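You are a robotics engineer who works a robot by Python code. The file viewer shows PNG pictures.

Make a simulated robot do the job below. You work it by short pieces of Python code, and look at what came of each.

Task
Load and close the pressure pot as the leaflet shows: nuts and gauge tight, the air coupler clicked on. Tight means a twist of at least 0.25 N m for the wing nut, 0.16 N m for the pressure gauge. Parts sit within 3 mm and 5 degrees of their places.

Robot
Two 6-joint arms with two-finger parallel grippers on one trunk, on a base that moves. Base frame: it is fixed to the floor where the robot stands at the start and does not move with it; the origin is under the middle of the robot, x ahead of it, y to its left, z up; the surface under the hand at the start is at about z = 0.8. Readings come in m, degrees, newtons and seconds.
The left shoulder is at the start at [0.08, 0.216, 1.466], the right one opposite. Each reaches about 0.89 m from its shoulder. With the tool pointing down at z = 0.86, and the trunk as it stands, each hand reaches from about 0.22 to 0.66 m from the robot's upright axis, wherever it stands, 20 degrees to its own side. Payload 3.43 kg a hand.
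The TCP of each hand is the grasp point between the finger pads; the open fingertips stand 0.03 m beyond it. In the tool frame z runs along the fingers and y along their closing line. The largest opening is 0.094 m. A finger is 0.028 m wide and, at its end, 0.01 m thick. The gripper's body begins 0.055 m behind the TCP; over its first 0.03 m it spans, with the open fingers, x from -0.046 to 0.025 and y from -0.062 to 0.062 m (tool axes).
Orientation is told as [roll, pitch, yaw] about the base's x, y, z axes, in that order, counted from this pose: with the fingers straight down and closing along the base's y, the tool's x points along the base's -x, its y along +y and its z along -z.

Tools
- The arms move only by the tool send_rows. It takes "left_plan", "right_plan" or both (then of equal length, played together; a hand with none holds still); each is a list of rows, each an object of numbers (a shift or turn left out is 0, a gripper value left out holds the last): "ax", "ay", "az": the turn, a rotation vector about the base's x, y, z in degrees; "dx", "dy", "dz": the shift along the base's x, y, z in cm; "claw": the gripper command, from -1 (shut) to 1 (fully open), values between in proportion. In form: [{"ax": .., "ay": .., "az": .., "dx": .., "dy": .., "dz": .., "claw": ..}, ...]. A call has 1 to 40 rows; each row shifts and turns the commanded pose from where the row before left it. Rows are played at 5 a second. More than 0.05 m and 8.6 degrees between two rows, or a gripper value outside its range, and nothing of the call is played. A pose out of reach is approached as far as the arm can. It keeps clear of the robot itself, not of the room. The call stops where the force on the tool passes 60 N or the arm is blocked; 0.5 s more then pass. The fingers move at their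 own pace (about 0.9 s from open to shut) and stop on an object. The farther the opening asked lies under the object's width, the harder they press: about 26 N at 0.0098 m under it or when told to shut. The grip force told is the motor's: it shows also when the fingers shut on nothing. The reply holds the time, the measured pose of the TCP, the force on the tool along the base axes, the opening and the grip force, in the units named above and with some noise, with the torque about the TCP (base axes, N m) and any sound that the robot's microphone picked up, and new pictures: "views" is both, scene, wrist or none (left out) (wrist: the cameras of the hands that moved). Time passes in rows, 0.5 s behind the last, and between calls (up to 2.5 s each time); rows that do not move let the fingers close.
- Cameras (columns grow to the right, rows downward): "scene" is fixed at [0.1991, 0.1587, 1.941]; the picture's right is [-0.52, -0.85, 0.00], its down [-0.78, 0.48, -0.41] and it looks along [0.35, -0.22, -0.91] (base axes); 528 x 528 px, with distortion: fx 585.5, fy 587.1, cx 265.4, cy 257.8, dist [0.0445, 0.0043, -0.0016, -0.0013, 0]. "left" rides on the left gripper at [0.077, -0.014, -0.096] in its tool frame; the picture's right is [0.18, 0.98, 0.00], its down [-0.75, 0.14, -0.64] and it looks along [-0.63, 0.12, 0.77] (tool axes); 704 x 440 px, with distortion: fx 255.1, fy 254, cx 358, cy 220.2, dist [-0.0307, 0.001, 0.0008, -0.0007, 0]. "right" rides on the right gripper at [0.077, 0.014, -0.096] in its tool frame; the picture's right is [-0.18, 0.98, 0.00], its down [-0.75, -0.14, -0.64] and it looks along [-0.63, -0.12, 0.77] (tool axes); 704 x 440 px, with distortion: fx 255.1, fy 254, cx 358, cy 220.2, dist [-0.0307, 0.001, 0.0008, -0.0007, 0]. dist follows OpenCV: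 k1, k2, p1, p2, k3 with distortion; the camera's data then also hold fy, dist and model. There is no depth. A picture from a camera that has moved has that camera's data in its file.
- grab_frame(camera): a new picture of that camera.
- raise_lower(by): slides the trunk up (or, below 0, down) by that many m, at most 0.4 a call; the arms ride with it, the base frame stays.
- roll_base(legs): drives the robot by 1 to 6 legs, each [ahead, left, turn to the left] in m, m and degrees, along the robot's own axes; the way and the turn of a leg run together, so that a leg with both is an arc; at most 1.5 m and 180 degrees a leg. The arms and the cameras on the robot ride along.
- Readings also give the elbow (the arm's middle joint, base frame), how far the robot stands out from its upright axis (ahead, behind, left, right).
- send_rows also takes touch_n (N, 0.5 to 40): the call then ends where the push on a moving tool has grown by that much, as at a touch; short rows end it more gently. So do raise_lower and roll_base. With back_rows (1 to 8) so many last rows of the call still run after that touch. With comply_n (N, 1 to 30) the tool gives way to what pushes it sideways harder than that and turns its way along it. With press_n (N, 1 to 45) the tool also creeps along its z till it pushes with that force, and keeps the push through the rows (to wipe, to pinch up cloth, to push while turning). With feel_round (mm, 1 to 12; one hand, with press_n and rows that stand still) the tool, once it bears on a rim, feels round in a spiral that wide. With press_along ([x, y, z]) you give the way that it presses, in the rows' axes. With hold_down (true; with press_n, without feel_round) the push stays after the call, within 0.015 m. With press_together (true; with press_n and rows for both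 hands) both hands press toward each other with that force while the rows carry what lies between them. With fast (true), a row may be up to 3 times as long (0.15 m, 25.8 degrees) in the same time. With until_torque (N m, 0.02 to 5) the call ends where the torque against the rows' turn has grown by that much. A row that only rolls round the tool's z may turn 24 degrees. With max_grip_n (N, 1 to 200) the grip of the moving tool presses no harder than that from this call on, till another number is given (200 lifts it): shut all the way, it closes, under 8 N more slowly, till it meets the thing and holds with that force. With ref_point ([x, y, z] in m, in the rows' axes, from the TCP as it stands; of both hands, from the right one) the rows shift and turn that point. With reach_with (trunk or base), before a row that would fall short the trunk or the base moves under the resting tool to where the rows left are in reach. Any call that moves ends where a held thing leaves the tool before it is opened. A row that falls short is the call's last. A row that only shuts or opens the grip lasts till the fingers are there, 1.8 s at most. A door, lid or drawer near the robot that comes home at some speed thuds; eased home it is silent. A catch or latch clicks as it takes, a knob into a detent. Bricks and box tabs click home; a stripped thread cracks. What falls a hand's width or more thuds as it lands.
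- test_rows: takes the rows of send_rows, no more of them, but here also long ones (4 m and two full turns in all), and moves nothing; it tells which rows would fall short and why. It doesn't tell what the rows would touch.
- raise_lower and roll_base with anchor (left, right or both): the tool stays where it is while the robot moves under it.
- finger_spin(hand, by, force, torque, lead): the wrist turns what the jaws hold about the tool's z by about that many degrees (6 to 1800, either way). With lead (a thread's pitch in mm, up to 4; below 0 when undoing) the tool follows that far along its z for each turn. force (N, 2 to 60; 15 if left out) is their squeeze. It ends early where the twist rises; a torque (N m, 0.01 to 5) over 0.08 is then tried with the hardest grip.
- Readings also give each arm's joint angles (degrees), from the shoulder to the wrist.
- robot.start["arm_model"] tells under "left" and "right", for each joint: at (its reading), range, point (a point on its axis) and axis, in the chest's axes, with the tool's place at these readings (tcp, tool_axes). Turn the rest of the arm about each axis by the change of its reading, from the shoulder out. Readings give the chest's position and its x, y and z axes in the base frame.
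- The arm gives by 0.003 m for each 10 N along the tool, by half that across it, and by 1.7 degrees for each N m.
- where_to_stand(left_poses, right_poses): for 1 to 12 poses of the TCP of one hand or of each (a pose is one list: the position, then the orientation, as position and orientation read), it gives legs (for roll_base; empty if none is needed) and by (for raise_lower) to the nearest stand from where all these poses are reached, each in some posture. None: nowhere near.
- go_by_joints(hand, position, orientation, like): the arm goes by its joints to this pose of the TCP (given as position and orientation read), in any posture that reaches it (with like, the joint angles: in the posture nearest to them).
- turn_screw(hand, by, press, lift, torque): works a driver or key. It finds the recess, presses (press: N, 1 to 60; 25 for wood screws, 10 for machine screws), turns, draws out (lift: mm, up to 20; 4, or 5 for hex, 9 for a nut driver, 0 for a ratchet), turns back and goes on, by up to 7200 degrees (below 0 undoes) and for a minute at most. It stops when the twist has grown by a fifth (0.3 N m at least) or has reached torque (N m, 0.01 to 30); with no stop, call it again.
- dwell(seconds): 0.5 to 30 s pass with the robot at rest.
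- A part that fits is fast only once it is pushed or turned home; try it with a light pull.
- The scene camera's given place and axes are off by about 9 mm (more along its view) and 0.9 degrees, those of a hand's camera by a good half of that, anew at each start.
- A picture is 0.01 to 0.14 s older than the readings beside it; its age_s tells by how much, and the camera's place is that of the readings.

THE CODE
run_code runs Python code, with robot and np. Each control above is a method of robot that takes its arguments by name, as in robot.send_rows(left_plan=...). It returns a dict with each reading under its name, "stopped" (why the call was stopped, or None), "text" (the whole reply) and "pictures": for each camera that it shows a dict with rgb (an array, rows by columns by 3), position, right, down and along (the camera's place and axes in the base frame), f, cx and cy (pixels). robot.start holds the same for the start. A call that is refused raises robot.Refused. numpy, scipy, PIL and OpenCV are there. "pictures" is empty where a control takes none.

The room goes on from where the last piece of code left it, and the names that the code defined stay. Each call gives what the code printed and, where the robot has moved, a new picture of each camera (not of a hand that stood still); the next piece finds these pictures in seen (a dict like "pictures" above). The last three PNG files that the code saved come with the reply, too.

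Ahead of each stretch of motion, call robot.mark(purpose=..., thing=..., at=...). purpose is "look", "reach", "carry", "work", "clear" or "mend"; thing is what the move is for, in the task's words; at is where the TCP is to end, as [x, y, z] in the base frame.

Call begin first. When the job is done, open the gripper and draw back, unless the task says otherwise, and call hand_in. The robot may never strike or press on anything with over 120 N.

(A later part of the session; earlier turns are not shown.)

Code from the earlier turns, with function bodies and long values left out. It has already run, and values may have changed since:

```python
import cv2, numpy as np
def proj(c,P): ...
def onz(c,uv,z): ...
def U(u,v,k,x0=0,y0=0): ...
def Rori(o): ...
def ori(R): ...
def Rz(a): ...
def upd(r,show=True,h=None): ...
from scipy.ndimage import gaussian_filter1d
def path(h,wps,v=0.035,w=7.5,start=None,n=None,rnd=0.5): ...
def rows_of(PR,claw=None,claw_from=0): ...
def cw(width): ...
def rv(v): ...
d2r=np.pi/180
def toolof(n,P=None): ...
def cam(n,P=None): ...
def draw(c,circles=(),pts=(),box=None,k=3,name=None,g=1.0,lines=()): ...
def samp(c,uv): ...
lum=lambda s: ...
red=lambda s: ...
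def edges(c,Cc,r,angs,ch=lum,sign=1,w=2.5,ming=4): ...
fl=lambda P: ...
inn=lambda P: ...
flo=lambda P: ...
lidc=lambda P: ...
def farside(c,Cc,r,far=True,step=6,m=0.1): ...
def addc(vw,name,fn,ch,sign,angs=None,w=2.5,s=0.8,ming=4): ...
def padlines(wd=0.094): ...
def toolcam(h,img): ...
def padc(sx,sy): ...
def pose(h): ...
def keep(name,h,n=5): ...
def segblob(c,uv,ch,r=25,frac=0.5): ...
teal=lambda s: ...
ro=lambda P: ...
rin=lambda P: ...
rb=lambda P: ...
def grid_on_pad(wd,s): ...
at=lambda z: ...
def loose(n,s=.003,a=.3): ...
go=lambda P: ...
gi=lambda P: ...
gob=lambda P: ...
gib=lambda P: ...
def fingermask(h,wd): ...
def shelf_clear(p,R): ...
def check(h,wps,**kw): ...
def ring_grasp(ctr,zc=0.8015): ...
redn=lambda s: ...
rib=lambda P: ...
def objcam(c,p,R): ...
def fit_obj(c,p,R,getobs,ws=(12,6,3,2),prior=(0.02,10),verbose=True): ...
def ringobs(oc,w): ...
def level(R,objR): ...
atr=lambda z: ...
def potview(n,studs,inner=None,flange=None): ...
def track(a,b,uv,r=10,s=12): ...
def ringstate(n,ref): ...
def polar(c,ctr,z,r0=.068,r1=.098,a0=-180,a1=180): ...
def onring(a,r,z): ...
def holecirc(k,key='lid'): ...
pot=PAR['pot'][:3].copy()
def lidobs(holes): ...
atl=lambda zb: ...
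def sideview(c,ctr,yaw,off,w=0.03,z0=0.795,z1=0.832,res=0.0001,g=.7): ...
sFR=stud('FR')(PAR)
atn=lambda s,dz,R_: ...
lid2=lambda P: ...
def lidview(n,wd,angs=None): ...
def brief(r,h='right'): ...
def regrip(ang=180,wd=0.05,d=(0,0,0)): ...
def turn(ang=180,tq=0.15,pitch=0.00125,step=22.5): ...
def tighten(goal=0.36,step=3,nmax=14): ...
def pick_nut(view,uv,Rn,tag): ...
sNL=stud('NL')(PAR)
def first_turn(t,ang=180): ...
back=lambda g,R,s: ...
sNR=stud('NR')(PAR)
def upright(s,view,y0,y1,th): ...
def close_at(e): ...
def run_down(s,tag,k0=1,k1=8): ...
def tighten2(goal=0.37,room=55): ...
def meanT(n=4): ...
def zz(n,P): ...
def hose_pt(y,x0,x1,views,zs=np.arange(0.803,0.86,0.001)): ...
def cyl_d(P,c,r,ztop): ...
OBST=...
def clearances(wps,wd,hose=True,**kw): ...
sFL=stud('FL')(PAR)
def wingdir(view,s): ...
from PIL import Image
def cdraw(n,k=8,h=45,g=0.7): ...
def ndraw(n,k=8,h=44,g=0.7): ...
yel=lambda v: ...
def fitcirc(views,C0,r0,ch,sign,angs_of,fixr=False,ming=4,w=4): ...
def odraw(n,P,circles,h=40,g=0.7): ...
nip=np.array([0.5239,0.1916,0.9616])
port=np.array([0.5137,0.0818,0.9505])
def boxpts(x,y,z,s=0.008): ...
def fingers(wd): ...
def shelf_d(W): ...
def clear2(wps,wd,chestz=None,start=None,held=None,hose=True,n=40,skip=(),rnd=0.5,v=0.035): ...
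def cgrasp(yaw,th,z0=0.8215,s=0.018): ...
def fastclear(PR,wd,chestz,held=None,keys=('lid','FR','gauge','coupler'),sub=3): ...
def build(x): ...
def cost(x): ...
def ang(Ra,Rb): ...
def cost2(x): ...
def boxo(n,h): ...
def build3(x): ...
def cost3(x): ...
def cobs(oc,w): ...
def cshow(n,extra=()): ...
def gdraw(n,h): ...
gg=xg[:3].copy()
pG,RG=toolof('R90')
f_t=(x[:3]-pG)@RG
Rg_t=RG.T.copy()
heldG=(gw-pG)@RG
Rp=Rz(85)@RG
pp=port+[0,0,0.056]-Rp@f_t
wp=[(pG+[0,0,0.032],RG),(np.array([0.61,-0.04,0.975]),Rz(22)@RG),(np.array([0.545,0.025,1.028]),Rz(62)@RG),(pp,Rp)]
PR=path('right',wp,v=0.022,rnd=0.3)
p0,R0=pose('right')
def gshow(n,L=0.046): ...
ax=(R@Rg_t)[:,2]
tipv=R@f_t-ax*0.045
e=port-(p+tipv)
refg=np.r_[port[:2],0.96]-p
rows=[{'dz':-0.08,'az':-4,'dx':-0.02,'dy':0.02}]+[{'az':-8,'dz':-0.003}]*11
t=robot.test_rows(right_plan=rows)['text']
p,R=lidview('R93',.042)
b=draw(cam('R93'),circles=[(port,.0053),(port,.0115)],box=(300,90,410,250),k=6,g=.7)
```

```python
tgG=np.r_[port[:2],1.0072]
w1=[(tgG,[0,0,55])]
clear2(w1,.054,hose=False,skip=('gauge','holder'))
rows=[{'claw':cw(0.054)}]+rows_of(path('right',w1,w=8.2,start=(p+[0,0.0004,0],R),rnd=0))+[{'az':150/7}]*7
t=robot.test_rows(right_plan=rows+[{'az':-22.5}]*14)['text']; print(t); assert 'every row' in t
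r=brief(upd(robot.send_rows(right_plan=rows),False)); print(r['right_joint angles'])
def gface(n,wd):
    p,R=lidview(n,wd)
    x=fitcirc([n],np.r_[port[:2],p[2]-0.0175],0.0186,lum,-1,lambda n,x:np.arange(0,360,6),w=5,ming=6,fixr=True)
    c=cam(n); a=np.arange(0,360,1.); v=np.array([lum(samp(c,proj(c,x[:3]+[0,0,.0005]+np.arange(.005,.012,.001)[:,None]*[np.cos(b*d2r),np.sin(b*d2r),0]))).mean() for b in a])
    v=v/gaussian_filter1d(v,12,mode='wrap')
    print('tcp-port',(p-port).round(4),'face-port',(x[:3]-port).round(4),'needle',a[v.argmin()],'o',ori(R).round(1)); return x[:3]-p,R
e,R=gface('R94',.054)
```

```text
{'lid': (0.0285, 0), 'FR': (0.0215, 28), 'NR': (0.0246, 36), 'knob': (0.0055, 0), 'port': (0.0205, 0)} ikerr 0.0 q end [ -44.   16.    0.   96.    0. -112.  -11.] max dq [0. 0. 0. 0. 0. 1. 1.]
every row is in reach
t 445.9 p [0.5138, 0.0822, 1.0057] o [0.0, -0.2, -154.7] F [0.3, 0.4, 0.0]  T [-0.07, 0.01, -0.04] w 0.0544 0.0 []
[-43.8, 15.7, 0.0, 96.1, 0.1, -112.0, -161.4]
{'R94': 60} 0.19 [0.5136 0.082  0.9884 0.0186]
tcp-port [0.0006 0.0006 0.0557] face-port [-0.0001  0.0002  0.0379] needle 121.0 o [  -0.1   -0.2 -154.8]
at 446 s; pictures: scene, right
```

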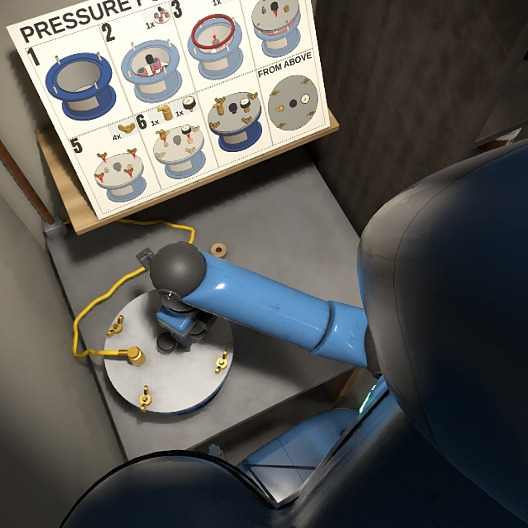

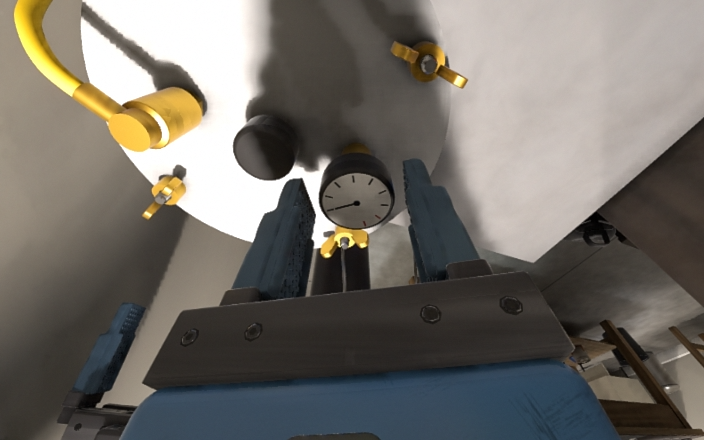

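```python
def gclose(e,g=14):
    return brief(upd(robot.send_rows(right_plan=[{'dx':e[0]*100,'dy':e[1]*100,'claw':-1},{'claw':-1}],max_grip_n=g),False))
gclose(e*0.8)
r=turn(315,0.12,0.0013)
e,R=gface('R95',.042)
```

```text
t 447.2 p [0.513, 0.0827, 1.0072] o [0.0, 0.0, -154.5] F [0.2, 0.4, 0.9]  T [-0.03, -0.02, 0.02] w 0.0403 13.3 []
t 450.4 p [0.5137, 0.0823, 1.0064] o [-0.1, -0.2, -109.7] F [0.6, -0.7, 0.2]  T [0.01, -0.02, 0.06] w 0.0403 12.9 []
{'R95': 38} 0.08 [0.514  0.0821 0.9877 0.0186]
tcp-port [0.0003 0.0002 0.0552] face-port [0.0003 0.0003 0.0372] needle 165.0 o [  -0.1   -0.2 -109.8]
at 450 s; pictures: scene, right
```

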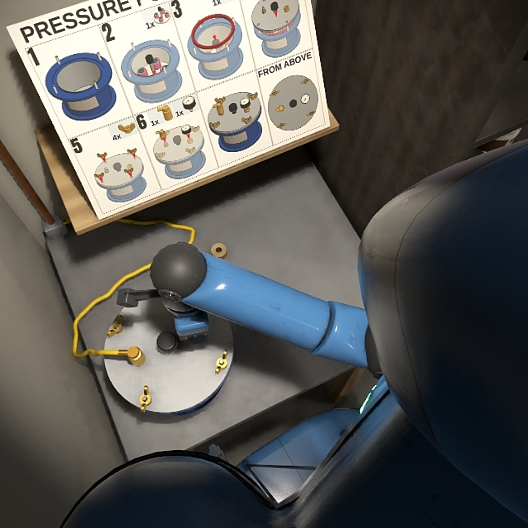

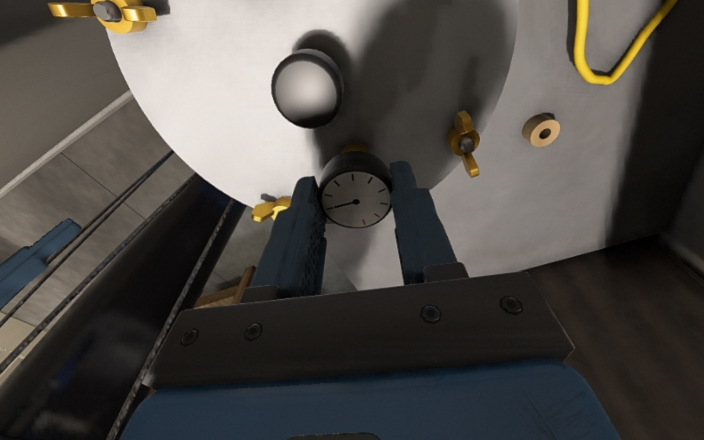

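```python
regrip(315,0.052)
r=turn(315,0.12,0.0012)
e,R=gface('R96',.042)
```

```text
t 455.4 p [0.5136, 0.0825, 1.006] o [0.3, -0.3, -154.9] F [0.2, -0.9, 1.6]  T [0.0, 0.0, 0.02] w 0.0403 11.8 []
t 458.7 p [0.5133, 0.0829, 1.0035] o [0.1, 0.0, -109.9] F [-1.0, -0.1, 1.0]  T [-0.01, 0.01, 0.04] w 0.0403 12.1 []
{'R96': 38} 0.1 [0.5137 0.0821 0.9861 0.0186]
tcp-port [-0.      0.0003  0.0533] face-port [-0.      0.0003  0.0356] needle 211.0 o [   0.1   -0.  -109.9]
at 459 s; pictures: scene
```

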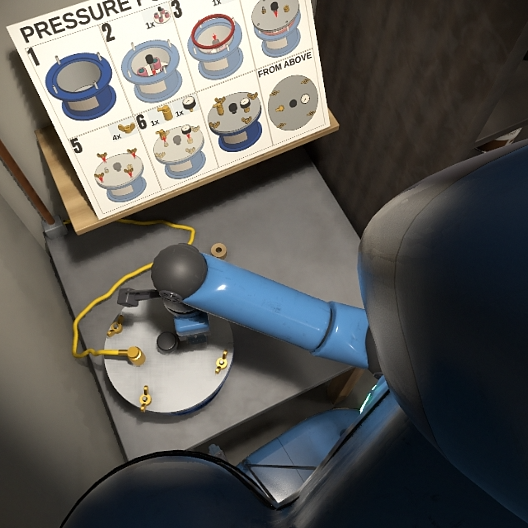

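```python
regrip(315,0.052,(0,0,0.0005))
r=turn(315,0.12,0.0013)
e,R=gface('R97',.042)
```

```text
t 463.2 p [0.513, 0.0828, 1.0038] o [-0.1, -0.3, -154.8] F [0.7, -0.2, 1.2]  T [0.0, -0.01, -0.02] w 0.0405 8.9 []
t 466.5 p [0.5134, 0.0813, 1.0016] o [0.0, -0.1, -109.8] F [1.6, -1.2, 1.5]  T [-0.03, -0.02, 0.06] w 0.0401 12.2 []
{'R97': 38} 0.1 [0.5132 0.082  0.9843 0.0186]
tcp-port [-0.0006 -0.0001  0.0516] face-port [-0.0005  0.0002  0.0338] needle 257.0 o [  -0.    -0.1 -109.8]
at 466 s; pictures: scene
```

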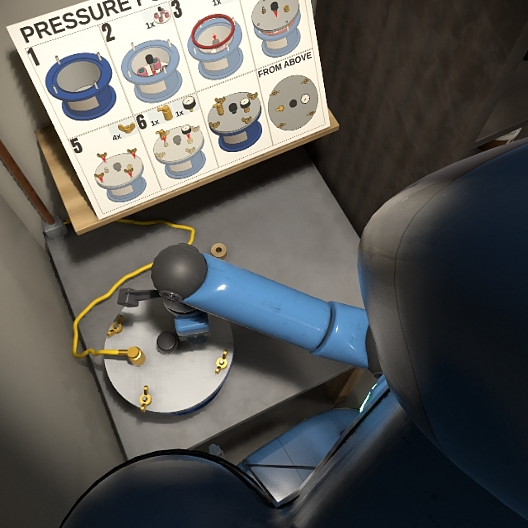

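```python
regrip(315,0.052,(0.0002,-0.0002,0.001))
r=turn(315,0.10,0.0013,step=12)
e,R=gface('R98',.042)
```

```text
t 471.1 p [0.5122, 0.0819, 1.0031] o [0.2, -0.2, -154.6] F [-0.3, -0.9, 0.3]  T [-0.01, 0.01, -0.02] w 0.0401 12.1 []
t 472.3 p [0.5122, 0.0819, 1.003] o [0.2, -0.2, -179.8] F [-0.6, -0.7, 0.4]  T [0.0, 0.02, -0.19] w 0.0401 12.0 ['stopped in row 4 (right hand): the torque grew by the amount asked; the commanded pose is now the measured one']
{'R98': 38} 0.1 [0.5128 0.0818 0.9837 0.0186]
tcp-port [-0.0004  0.      0.0529] face-port [-0.0009  0.      0.0332] needle 233.0 o [   0.1   -0.2 -179.8]
at 472 s; pictures: scene, right
```

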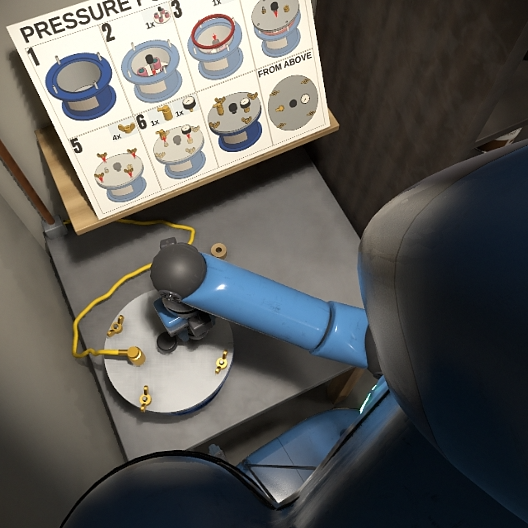

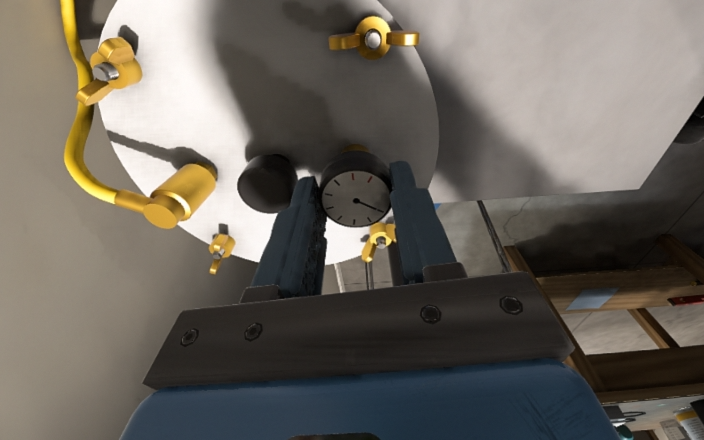

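```python
r=brief(upd(robot.send_rows(right_plan=[{'az':-1.0,'claw':-1}]*3,max_grip_n=200),False))
meanT(2)
```

```text
t 473.1 p [0.5122, 0.0819, 1.003] o [0.3, -0.3, 177.9] F [-0.7, -0.6, 0.7]  T [-0.03, 0.03, 0.21] w 0.0398 25.4 []
[0.21 0.17] [-0.005  0.005  0.19 ]
at 474 s; pictures: scene
```

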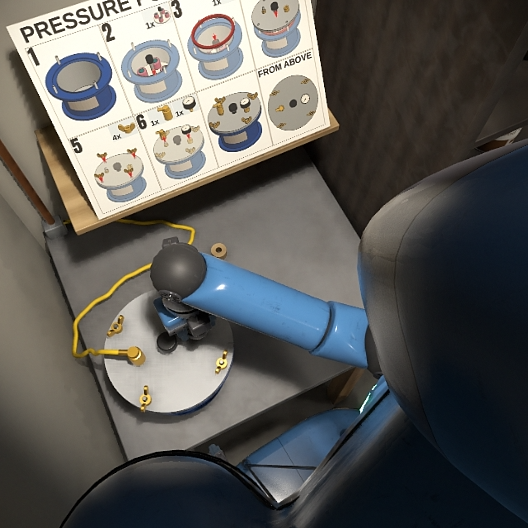

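```python
r=brief(upd(robot.send_rows(right_plan=[{'az':-0.7}]*3),False))
meanT(2)
```

```text
t 474.8 p [0.5122, 0.0819, 1.003] o [0.2, -0.2, 176.0] F [0.6, -0.8, -0.2]  T [-0.02, -0.05, 0.25] w 0.0398 24.8 []
[0.17 0.18] [-0.035 -0.015  0.175]
at 476 s; pictures: scene
```

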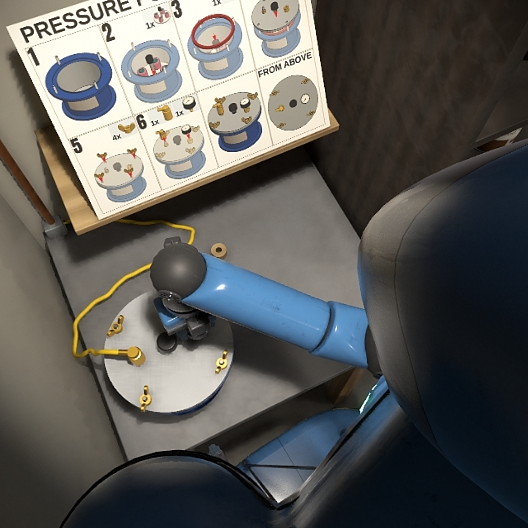

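```python
for i in range(5):
    r=brief(upd(robot.send_rows(right_plan=[{'az':-0.7}]*3,max_grip_n=20),False))
    t1=r['right_wrist_torque'][2]
    if t1>0.29 or 'heard' in r['text']:
        m=meanT(2)
        if m>0.23 or t1>0.38 or 'heard' in r['text']: break
e,R=gface('R99',.042)
```

```text
t 476.7 p [0.5122, 0.0819, 1.003] o [0.3, -0.2, 173.9] F [-0.3, -0.9, 0.3]  T [0.01, 0.02, 0.22] w 0.0398 24.9 []
t 477.6 p [0.5122, 0.0819, 1.003] o [0.2, -0.2, 171.6] F [0.0, -0.9, 0.7]  T [0.0, -0.01, 0.28] w 0.0398 25.6 []
t 478.3 p [0.5122, 0.0819, 1.003] o [0.2, -0.2, 169.9] F [0.2, -0.6, 0.8]  T [0.03, 0.03, 0.28] w 0.0398 25.3 []
t 479.2 p [0.5122, 0.0819, 1.003] o [0.2, -0.2, 167.5] F [0.4, -0.1, 1.0]  T [0.04, 0.02, 0.3] w 0.0398 25.4 []
[0.3 0.3] [-0.015  0.005  0.3  ]
{'R99': 36} 0.09 [0.5133 0.0821 0.9837 0.0186]
tcp-port [0.0001 0.0002 0.0531] face-port [-0.0004  0.0003  0.0332] needle 220.0 o [  0.2  -0.1 167.4]
at 480 s; pictures: scene, right
```

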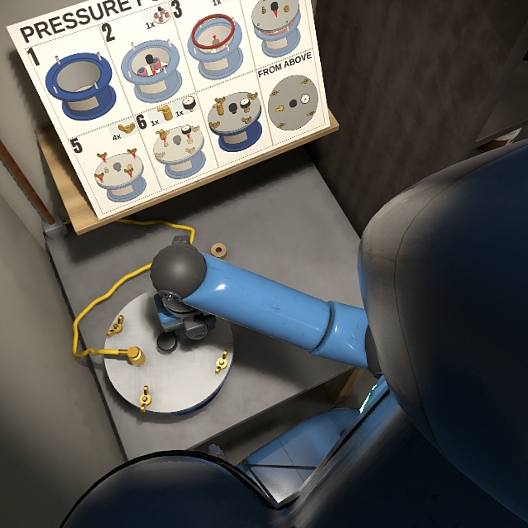

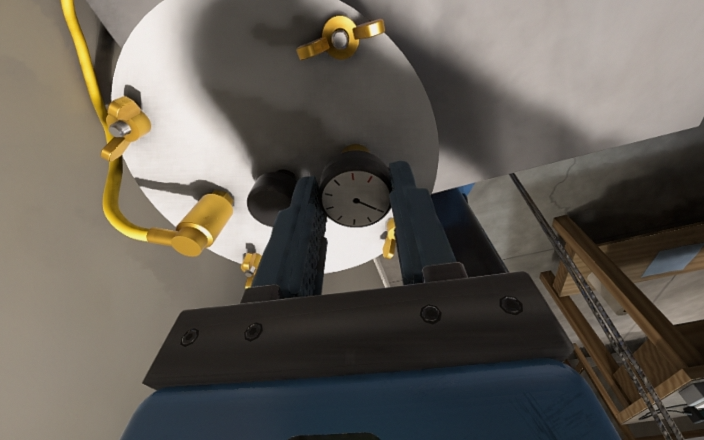

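```python
OBST['gauge']=(port,0.021,0.9845)
p0,R0=pose('right')
wc=[(p0+[0,0,0.017],R0),(np.array([0.50,0.03,1.03]),rv(np.array([0.08,-0.14,0]))@Rz(-20)@R0),(np.array([0.42,-0.12,1.01]),Rori([0,-15,75]))]
clear2(wc,.052,hose=False,rnd=0.2,v=0.02); check('right',wc,rnd=0.2,v=0.02)
```

```text
{'lid': (0.0379, 0), 'NR': (0.035, 0), 'knob': (0.0044, 0), 'gauge': (0.0046, 2), 'port': (0.0258, 0)} ikerr 0.0 q end [ -14.  -20.    0.  134.   14. -106.  -56.] max dq [1. 1. 0. 2. 1. 1. 2.]
shelf clearance 0.1415 | every row is in reach
at 480 s; pictures: scene
```

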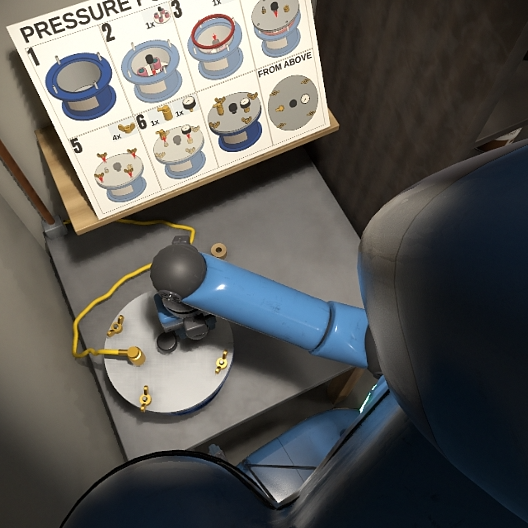

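```python
robot.mark(purpose='clear',thing='pressure gauge',at=[0.42,-0.12,1.01])
rows=[{'claw':cw(0.052),'az':0.4},{'dz':0.7},{'dz':1.0}]+rows_of(path('right',wc[1:],v=0.025,start=wc[0]),claw=1,claw_from=3)
r=brief(upd(robot.send_rows(right_plan=rows,max_grip_n=200),False)); print(r['stopped'])
p,R=lidview('R100',.094); keep('S31','scene'); keep('L22','left')
cs=[(np.r_[pot[:2],.9347],.112),(np.r_[port[:2],.9845],.0186),(np.r_[nip[:2],.987],.009),(np.r_[nip[:2],.945],.012),(np.r_[gg[:2],.82],.016)]
draw(cam('S31'),circles=cs,box=(40,200,280,440),k=4,name='a.png')
u=proj(cam('R100'),np.r_[pot[:2],.93])[0].astype(int)
draw(cam('R100'),circles=cs,box=(max(u[0]-130,0),max(u[1]-110,0),u[0]+130,min(u[1]+90,440)),k=5,name='b.png',g=.7)
```

```text
t 484.2 p [0.42, -0.1208, 1.0105] o [0.2, -15.1, 74.9] F [0.1, -0.5, -0.2]  T [0.02, -0.04, -0.01] w 0.0937 0.1 []
None
at 484 s; pictures: scene, right, a.png, b.png
```

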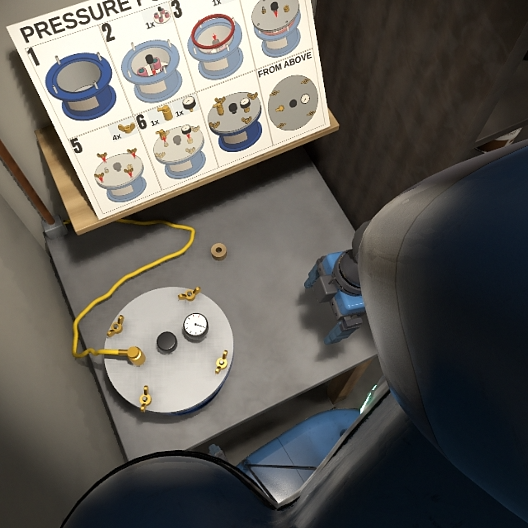

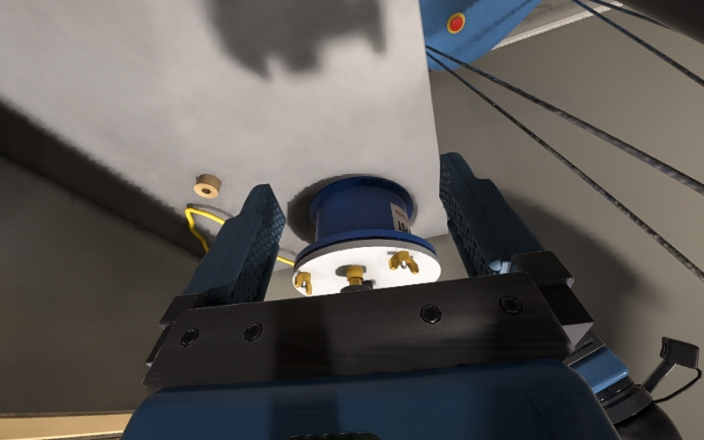

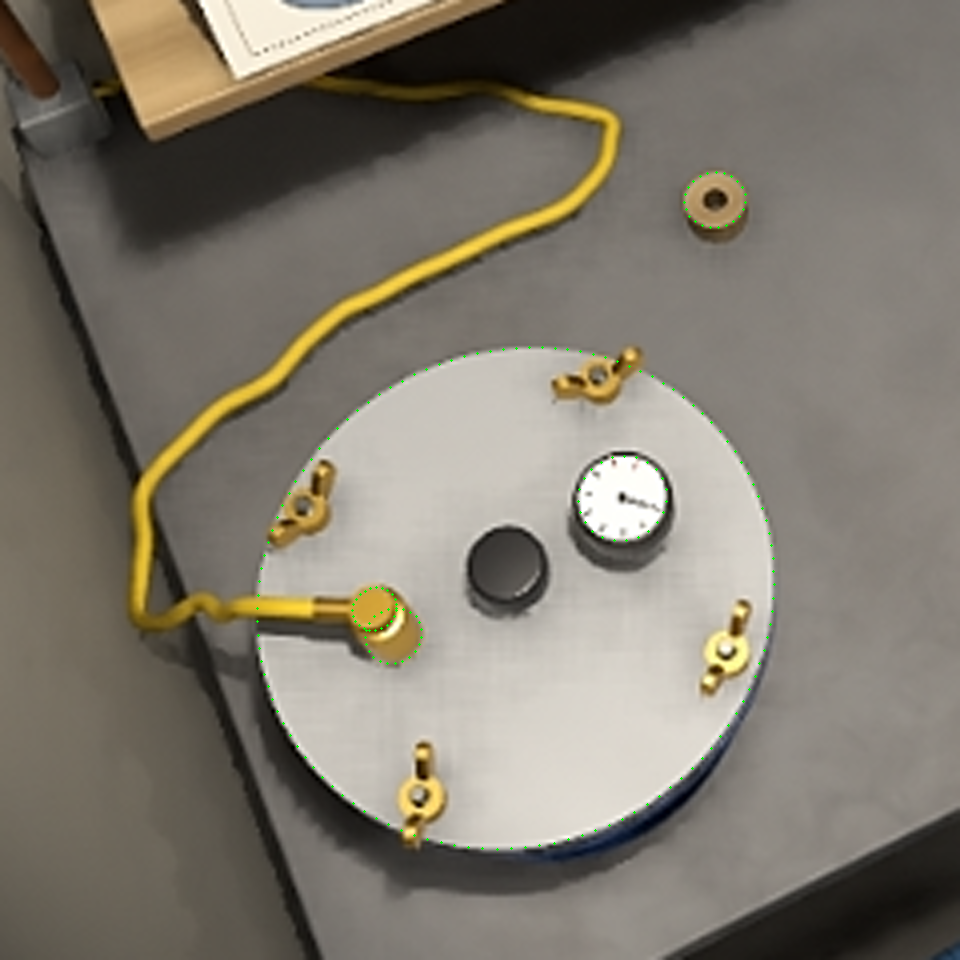

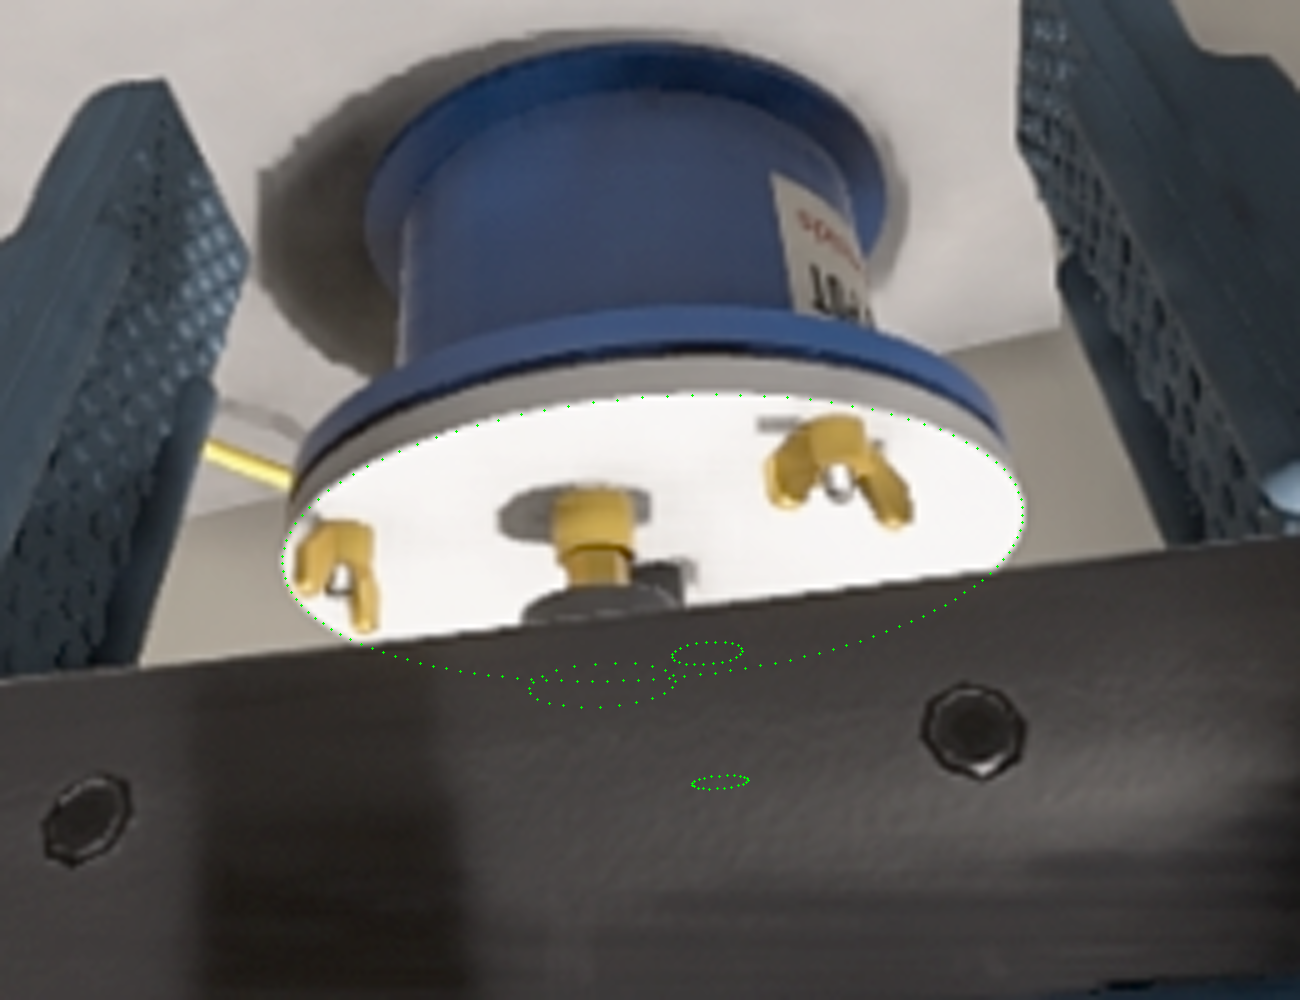

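```python
vs=['R93','R94','R98','R99']
xc=fitcirc(vs+['S31'],np.r_[nip[:2],0.987],0.009,yel,-1,lambda n,x:np.array([a for a in farside(cam(n),x[:3],x[3],step=6) if abs((a-60+180)%360-180)>35]),w=4,fixr=True)
print('cap - nipple',(xc[:3]-nip).round(4),'bottom depth',round(xc[2]-0.042-nip[2],4))
Image.fromarray(np.hstack([cv2.resize(odraw(n,np.r_[nip[:2],.965],[(np.r_[nip[:2],.987],.009),(np.r_[nip[:2],.945],.012)],62),(480,480)) for n in vs])).save('a.png')
print('wings now',[wingdir('S31',s_) for s_ in(sFR,sNR,sNL,sFL)],'before',[wingdir('S26',s_) for s_ in(sFR,sNR,sNL,sFL)])
b=onz(cam('S31'),U(312,607,4,40,200),0.983); print('barb azimuth',np.degrees(np.arctan2(*(np.ravel(b)-nip)[1::-1])))
```

```text
{'R93': 0, 'R94': 21, 'R98': 17, 'R99': 6, 'S31': 18} 0.29 [0.5254 0.1927 0.9874 0.009 ]
cap - nipple [0.0015 0.0011 0.0258] bottom depth -0.0162
wings now [82, 128, 145, 119] before [82, 128, 145, 119]
barb azimuth 54.56792230208139
at 484 s; pictures: a.png
```

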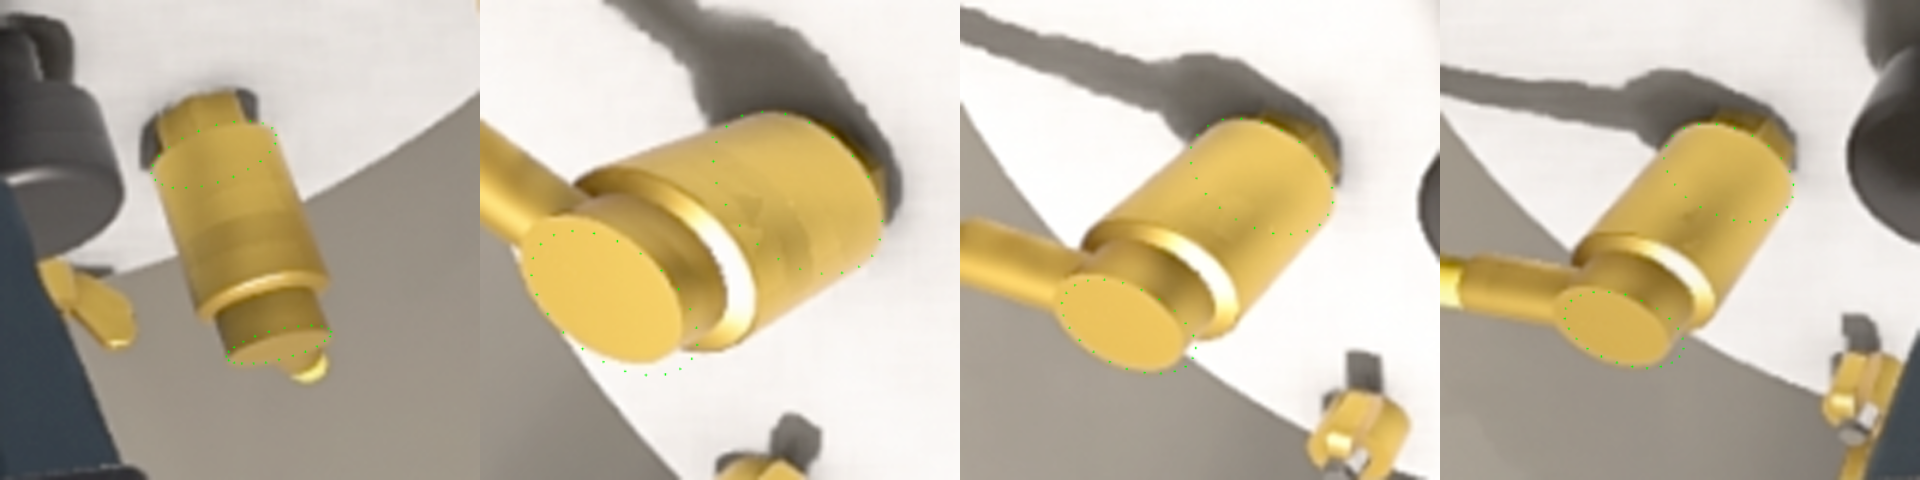

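Request:
hand_in()

```text
Handed in.
```

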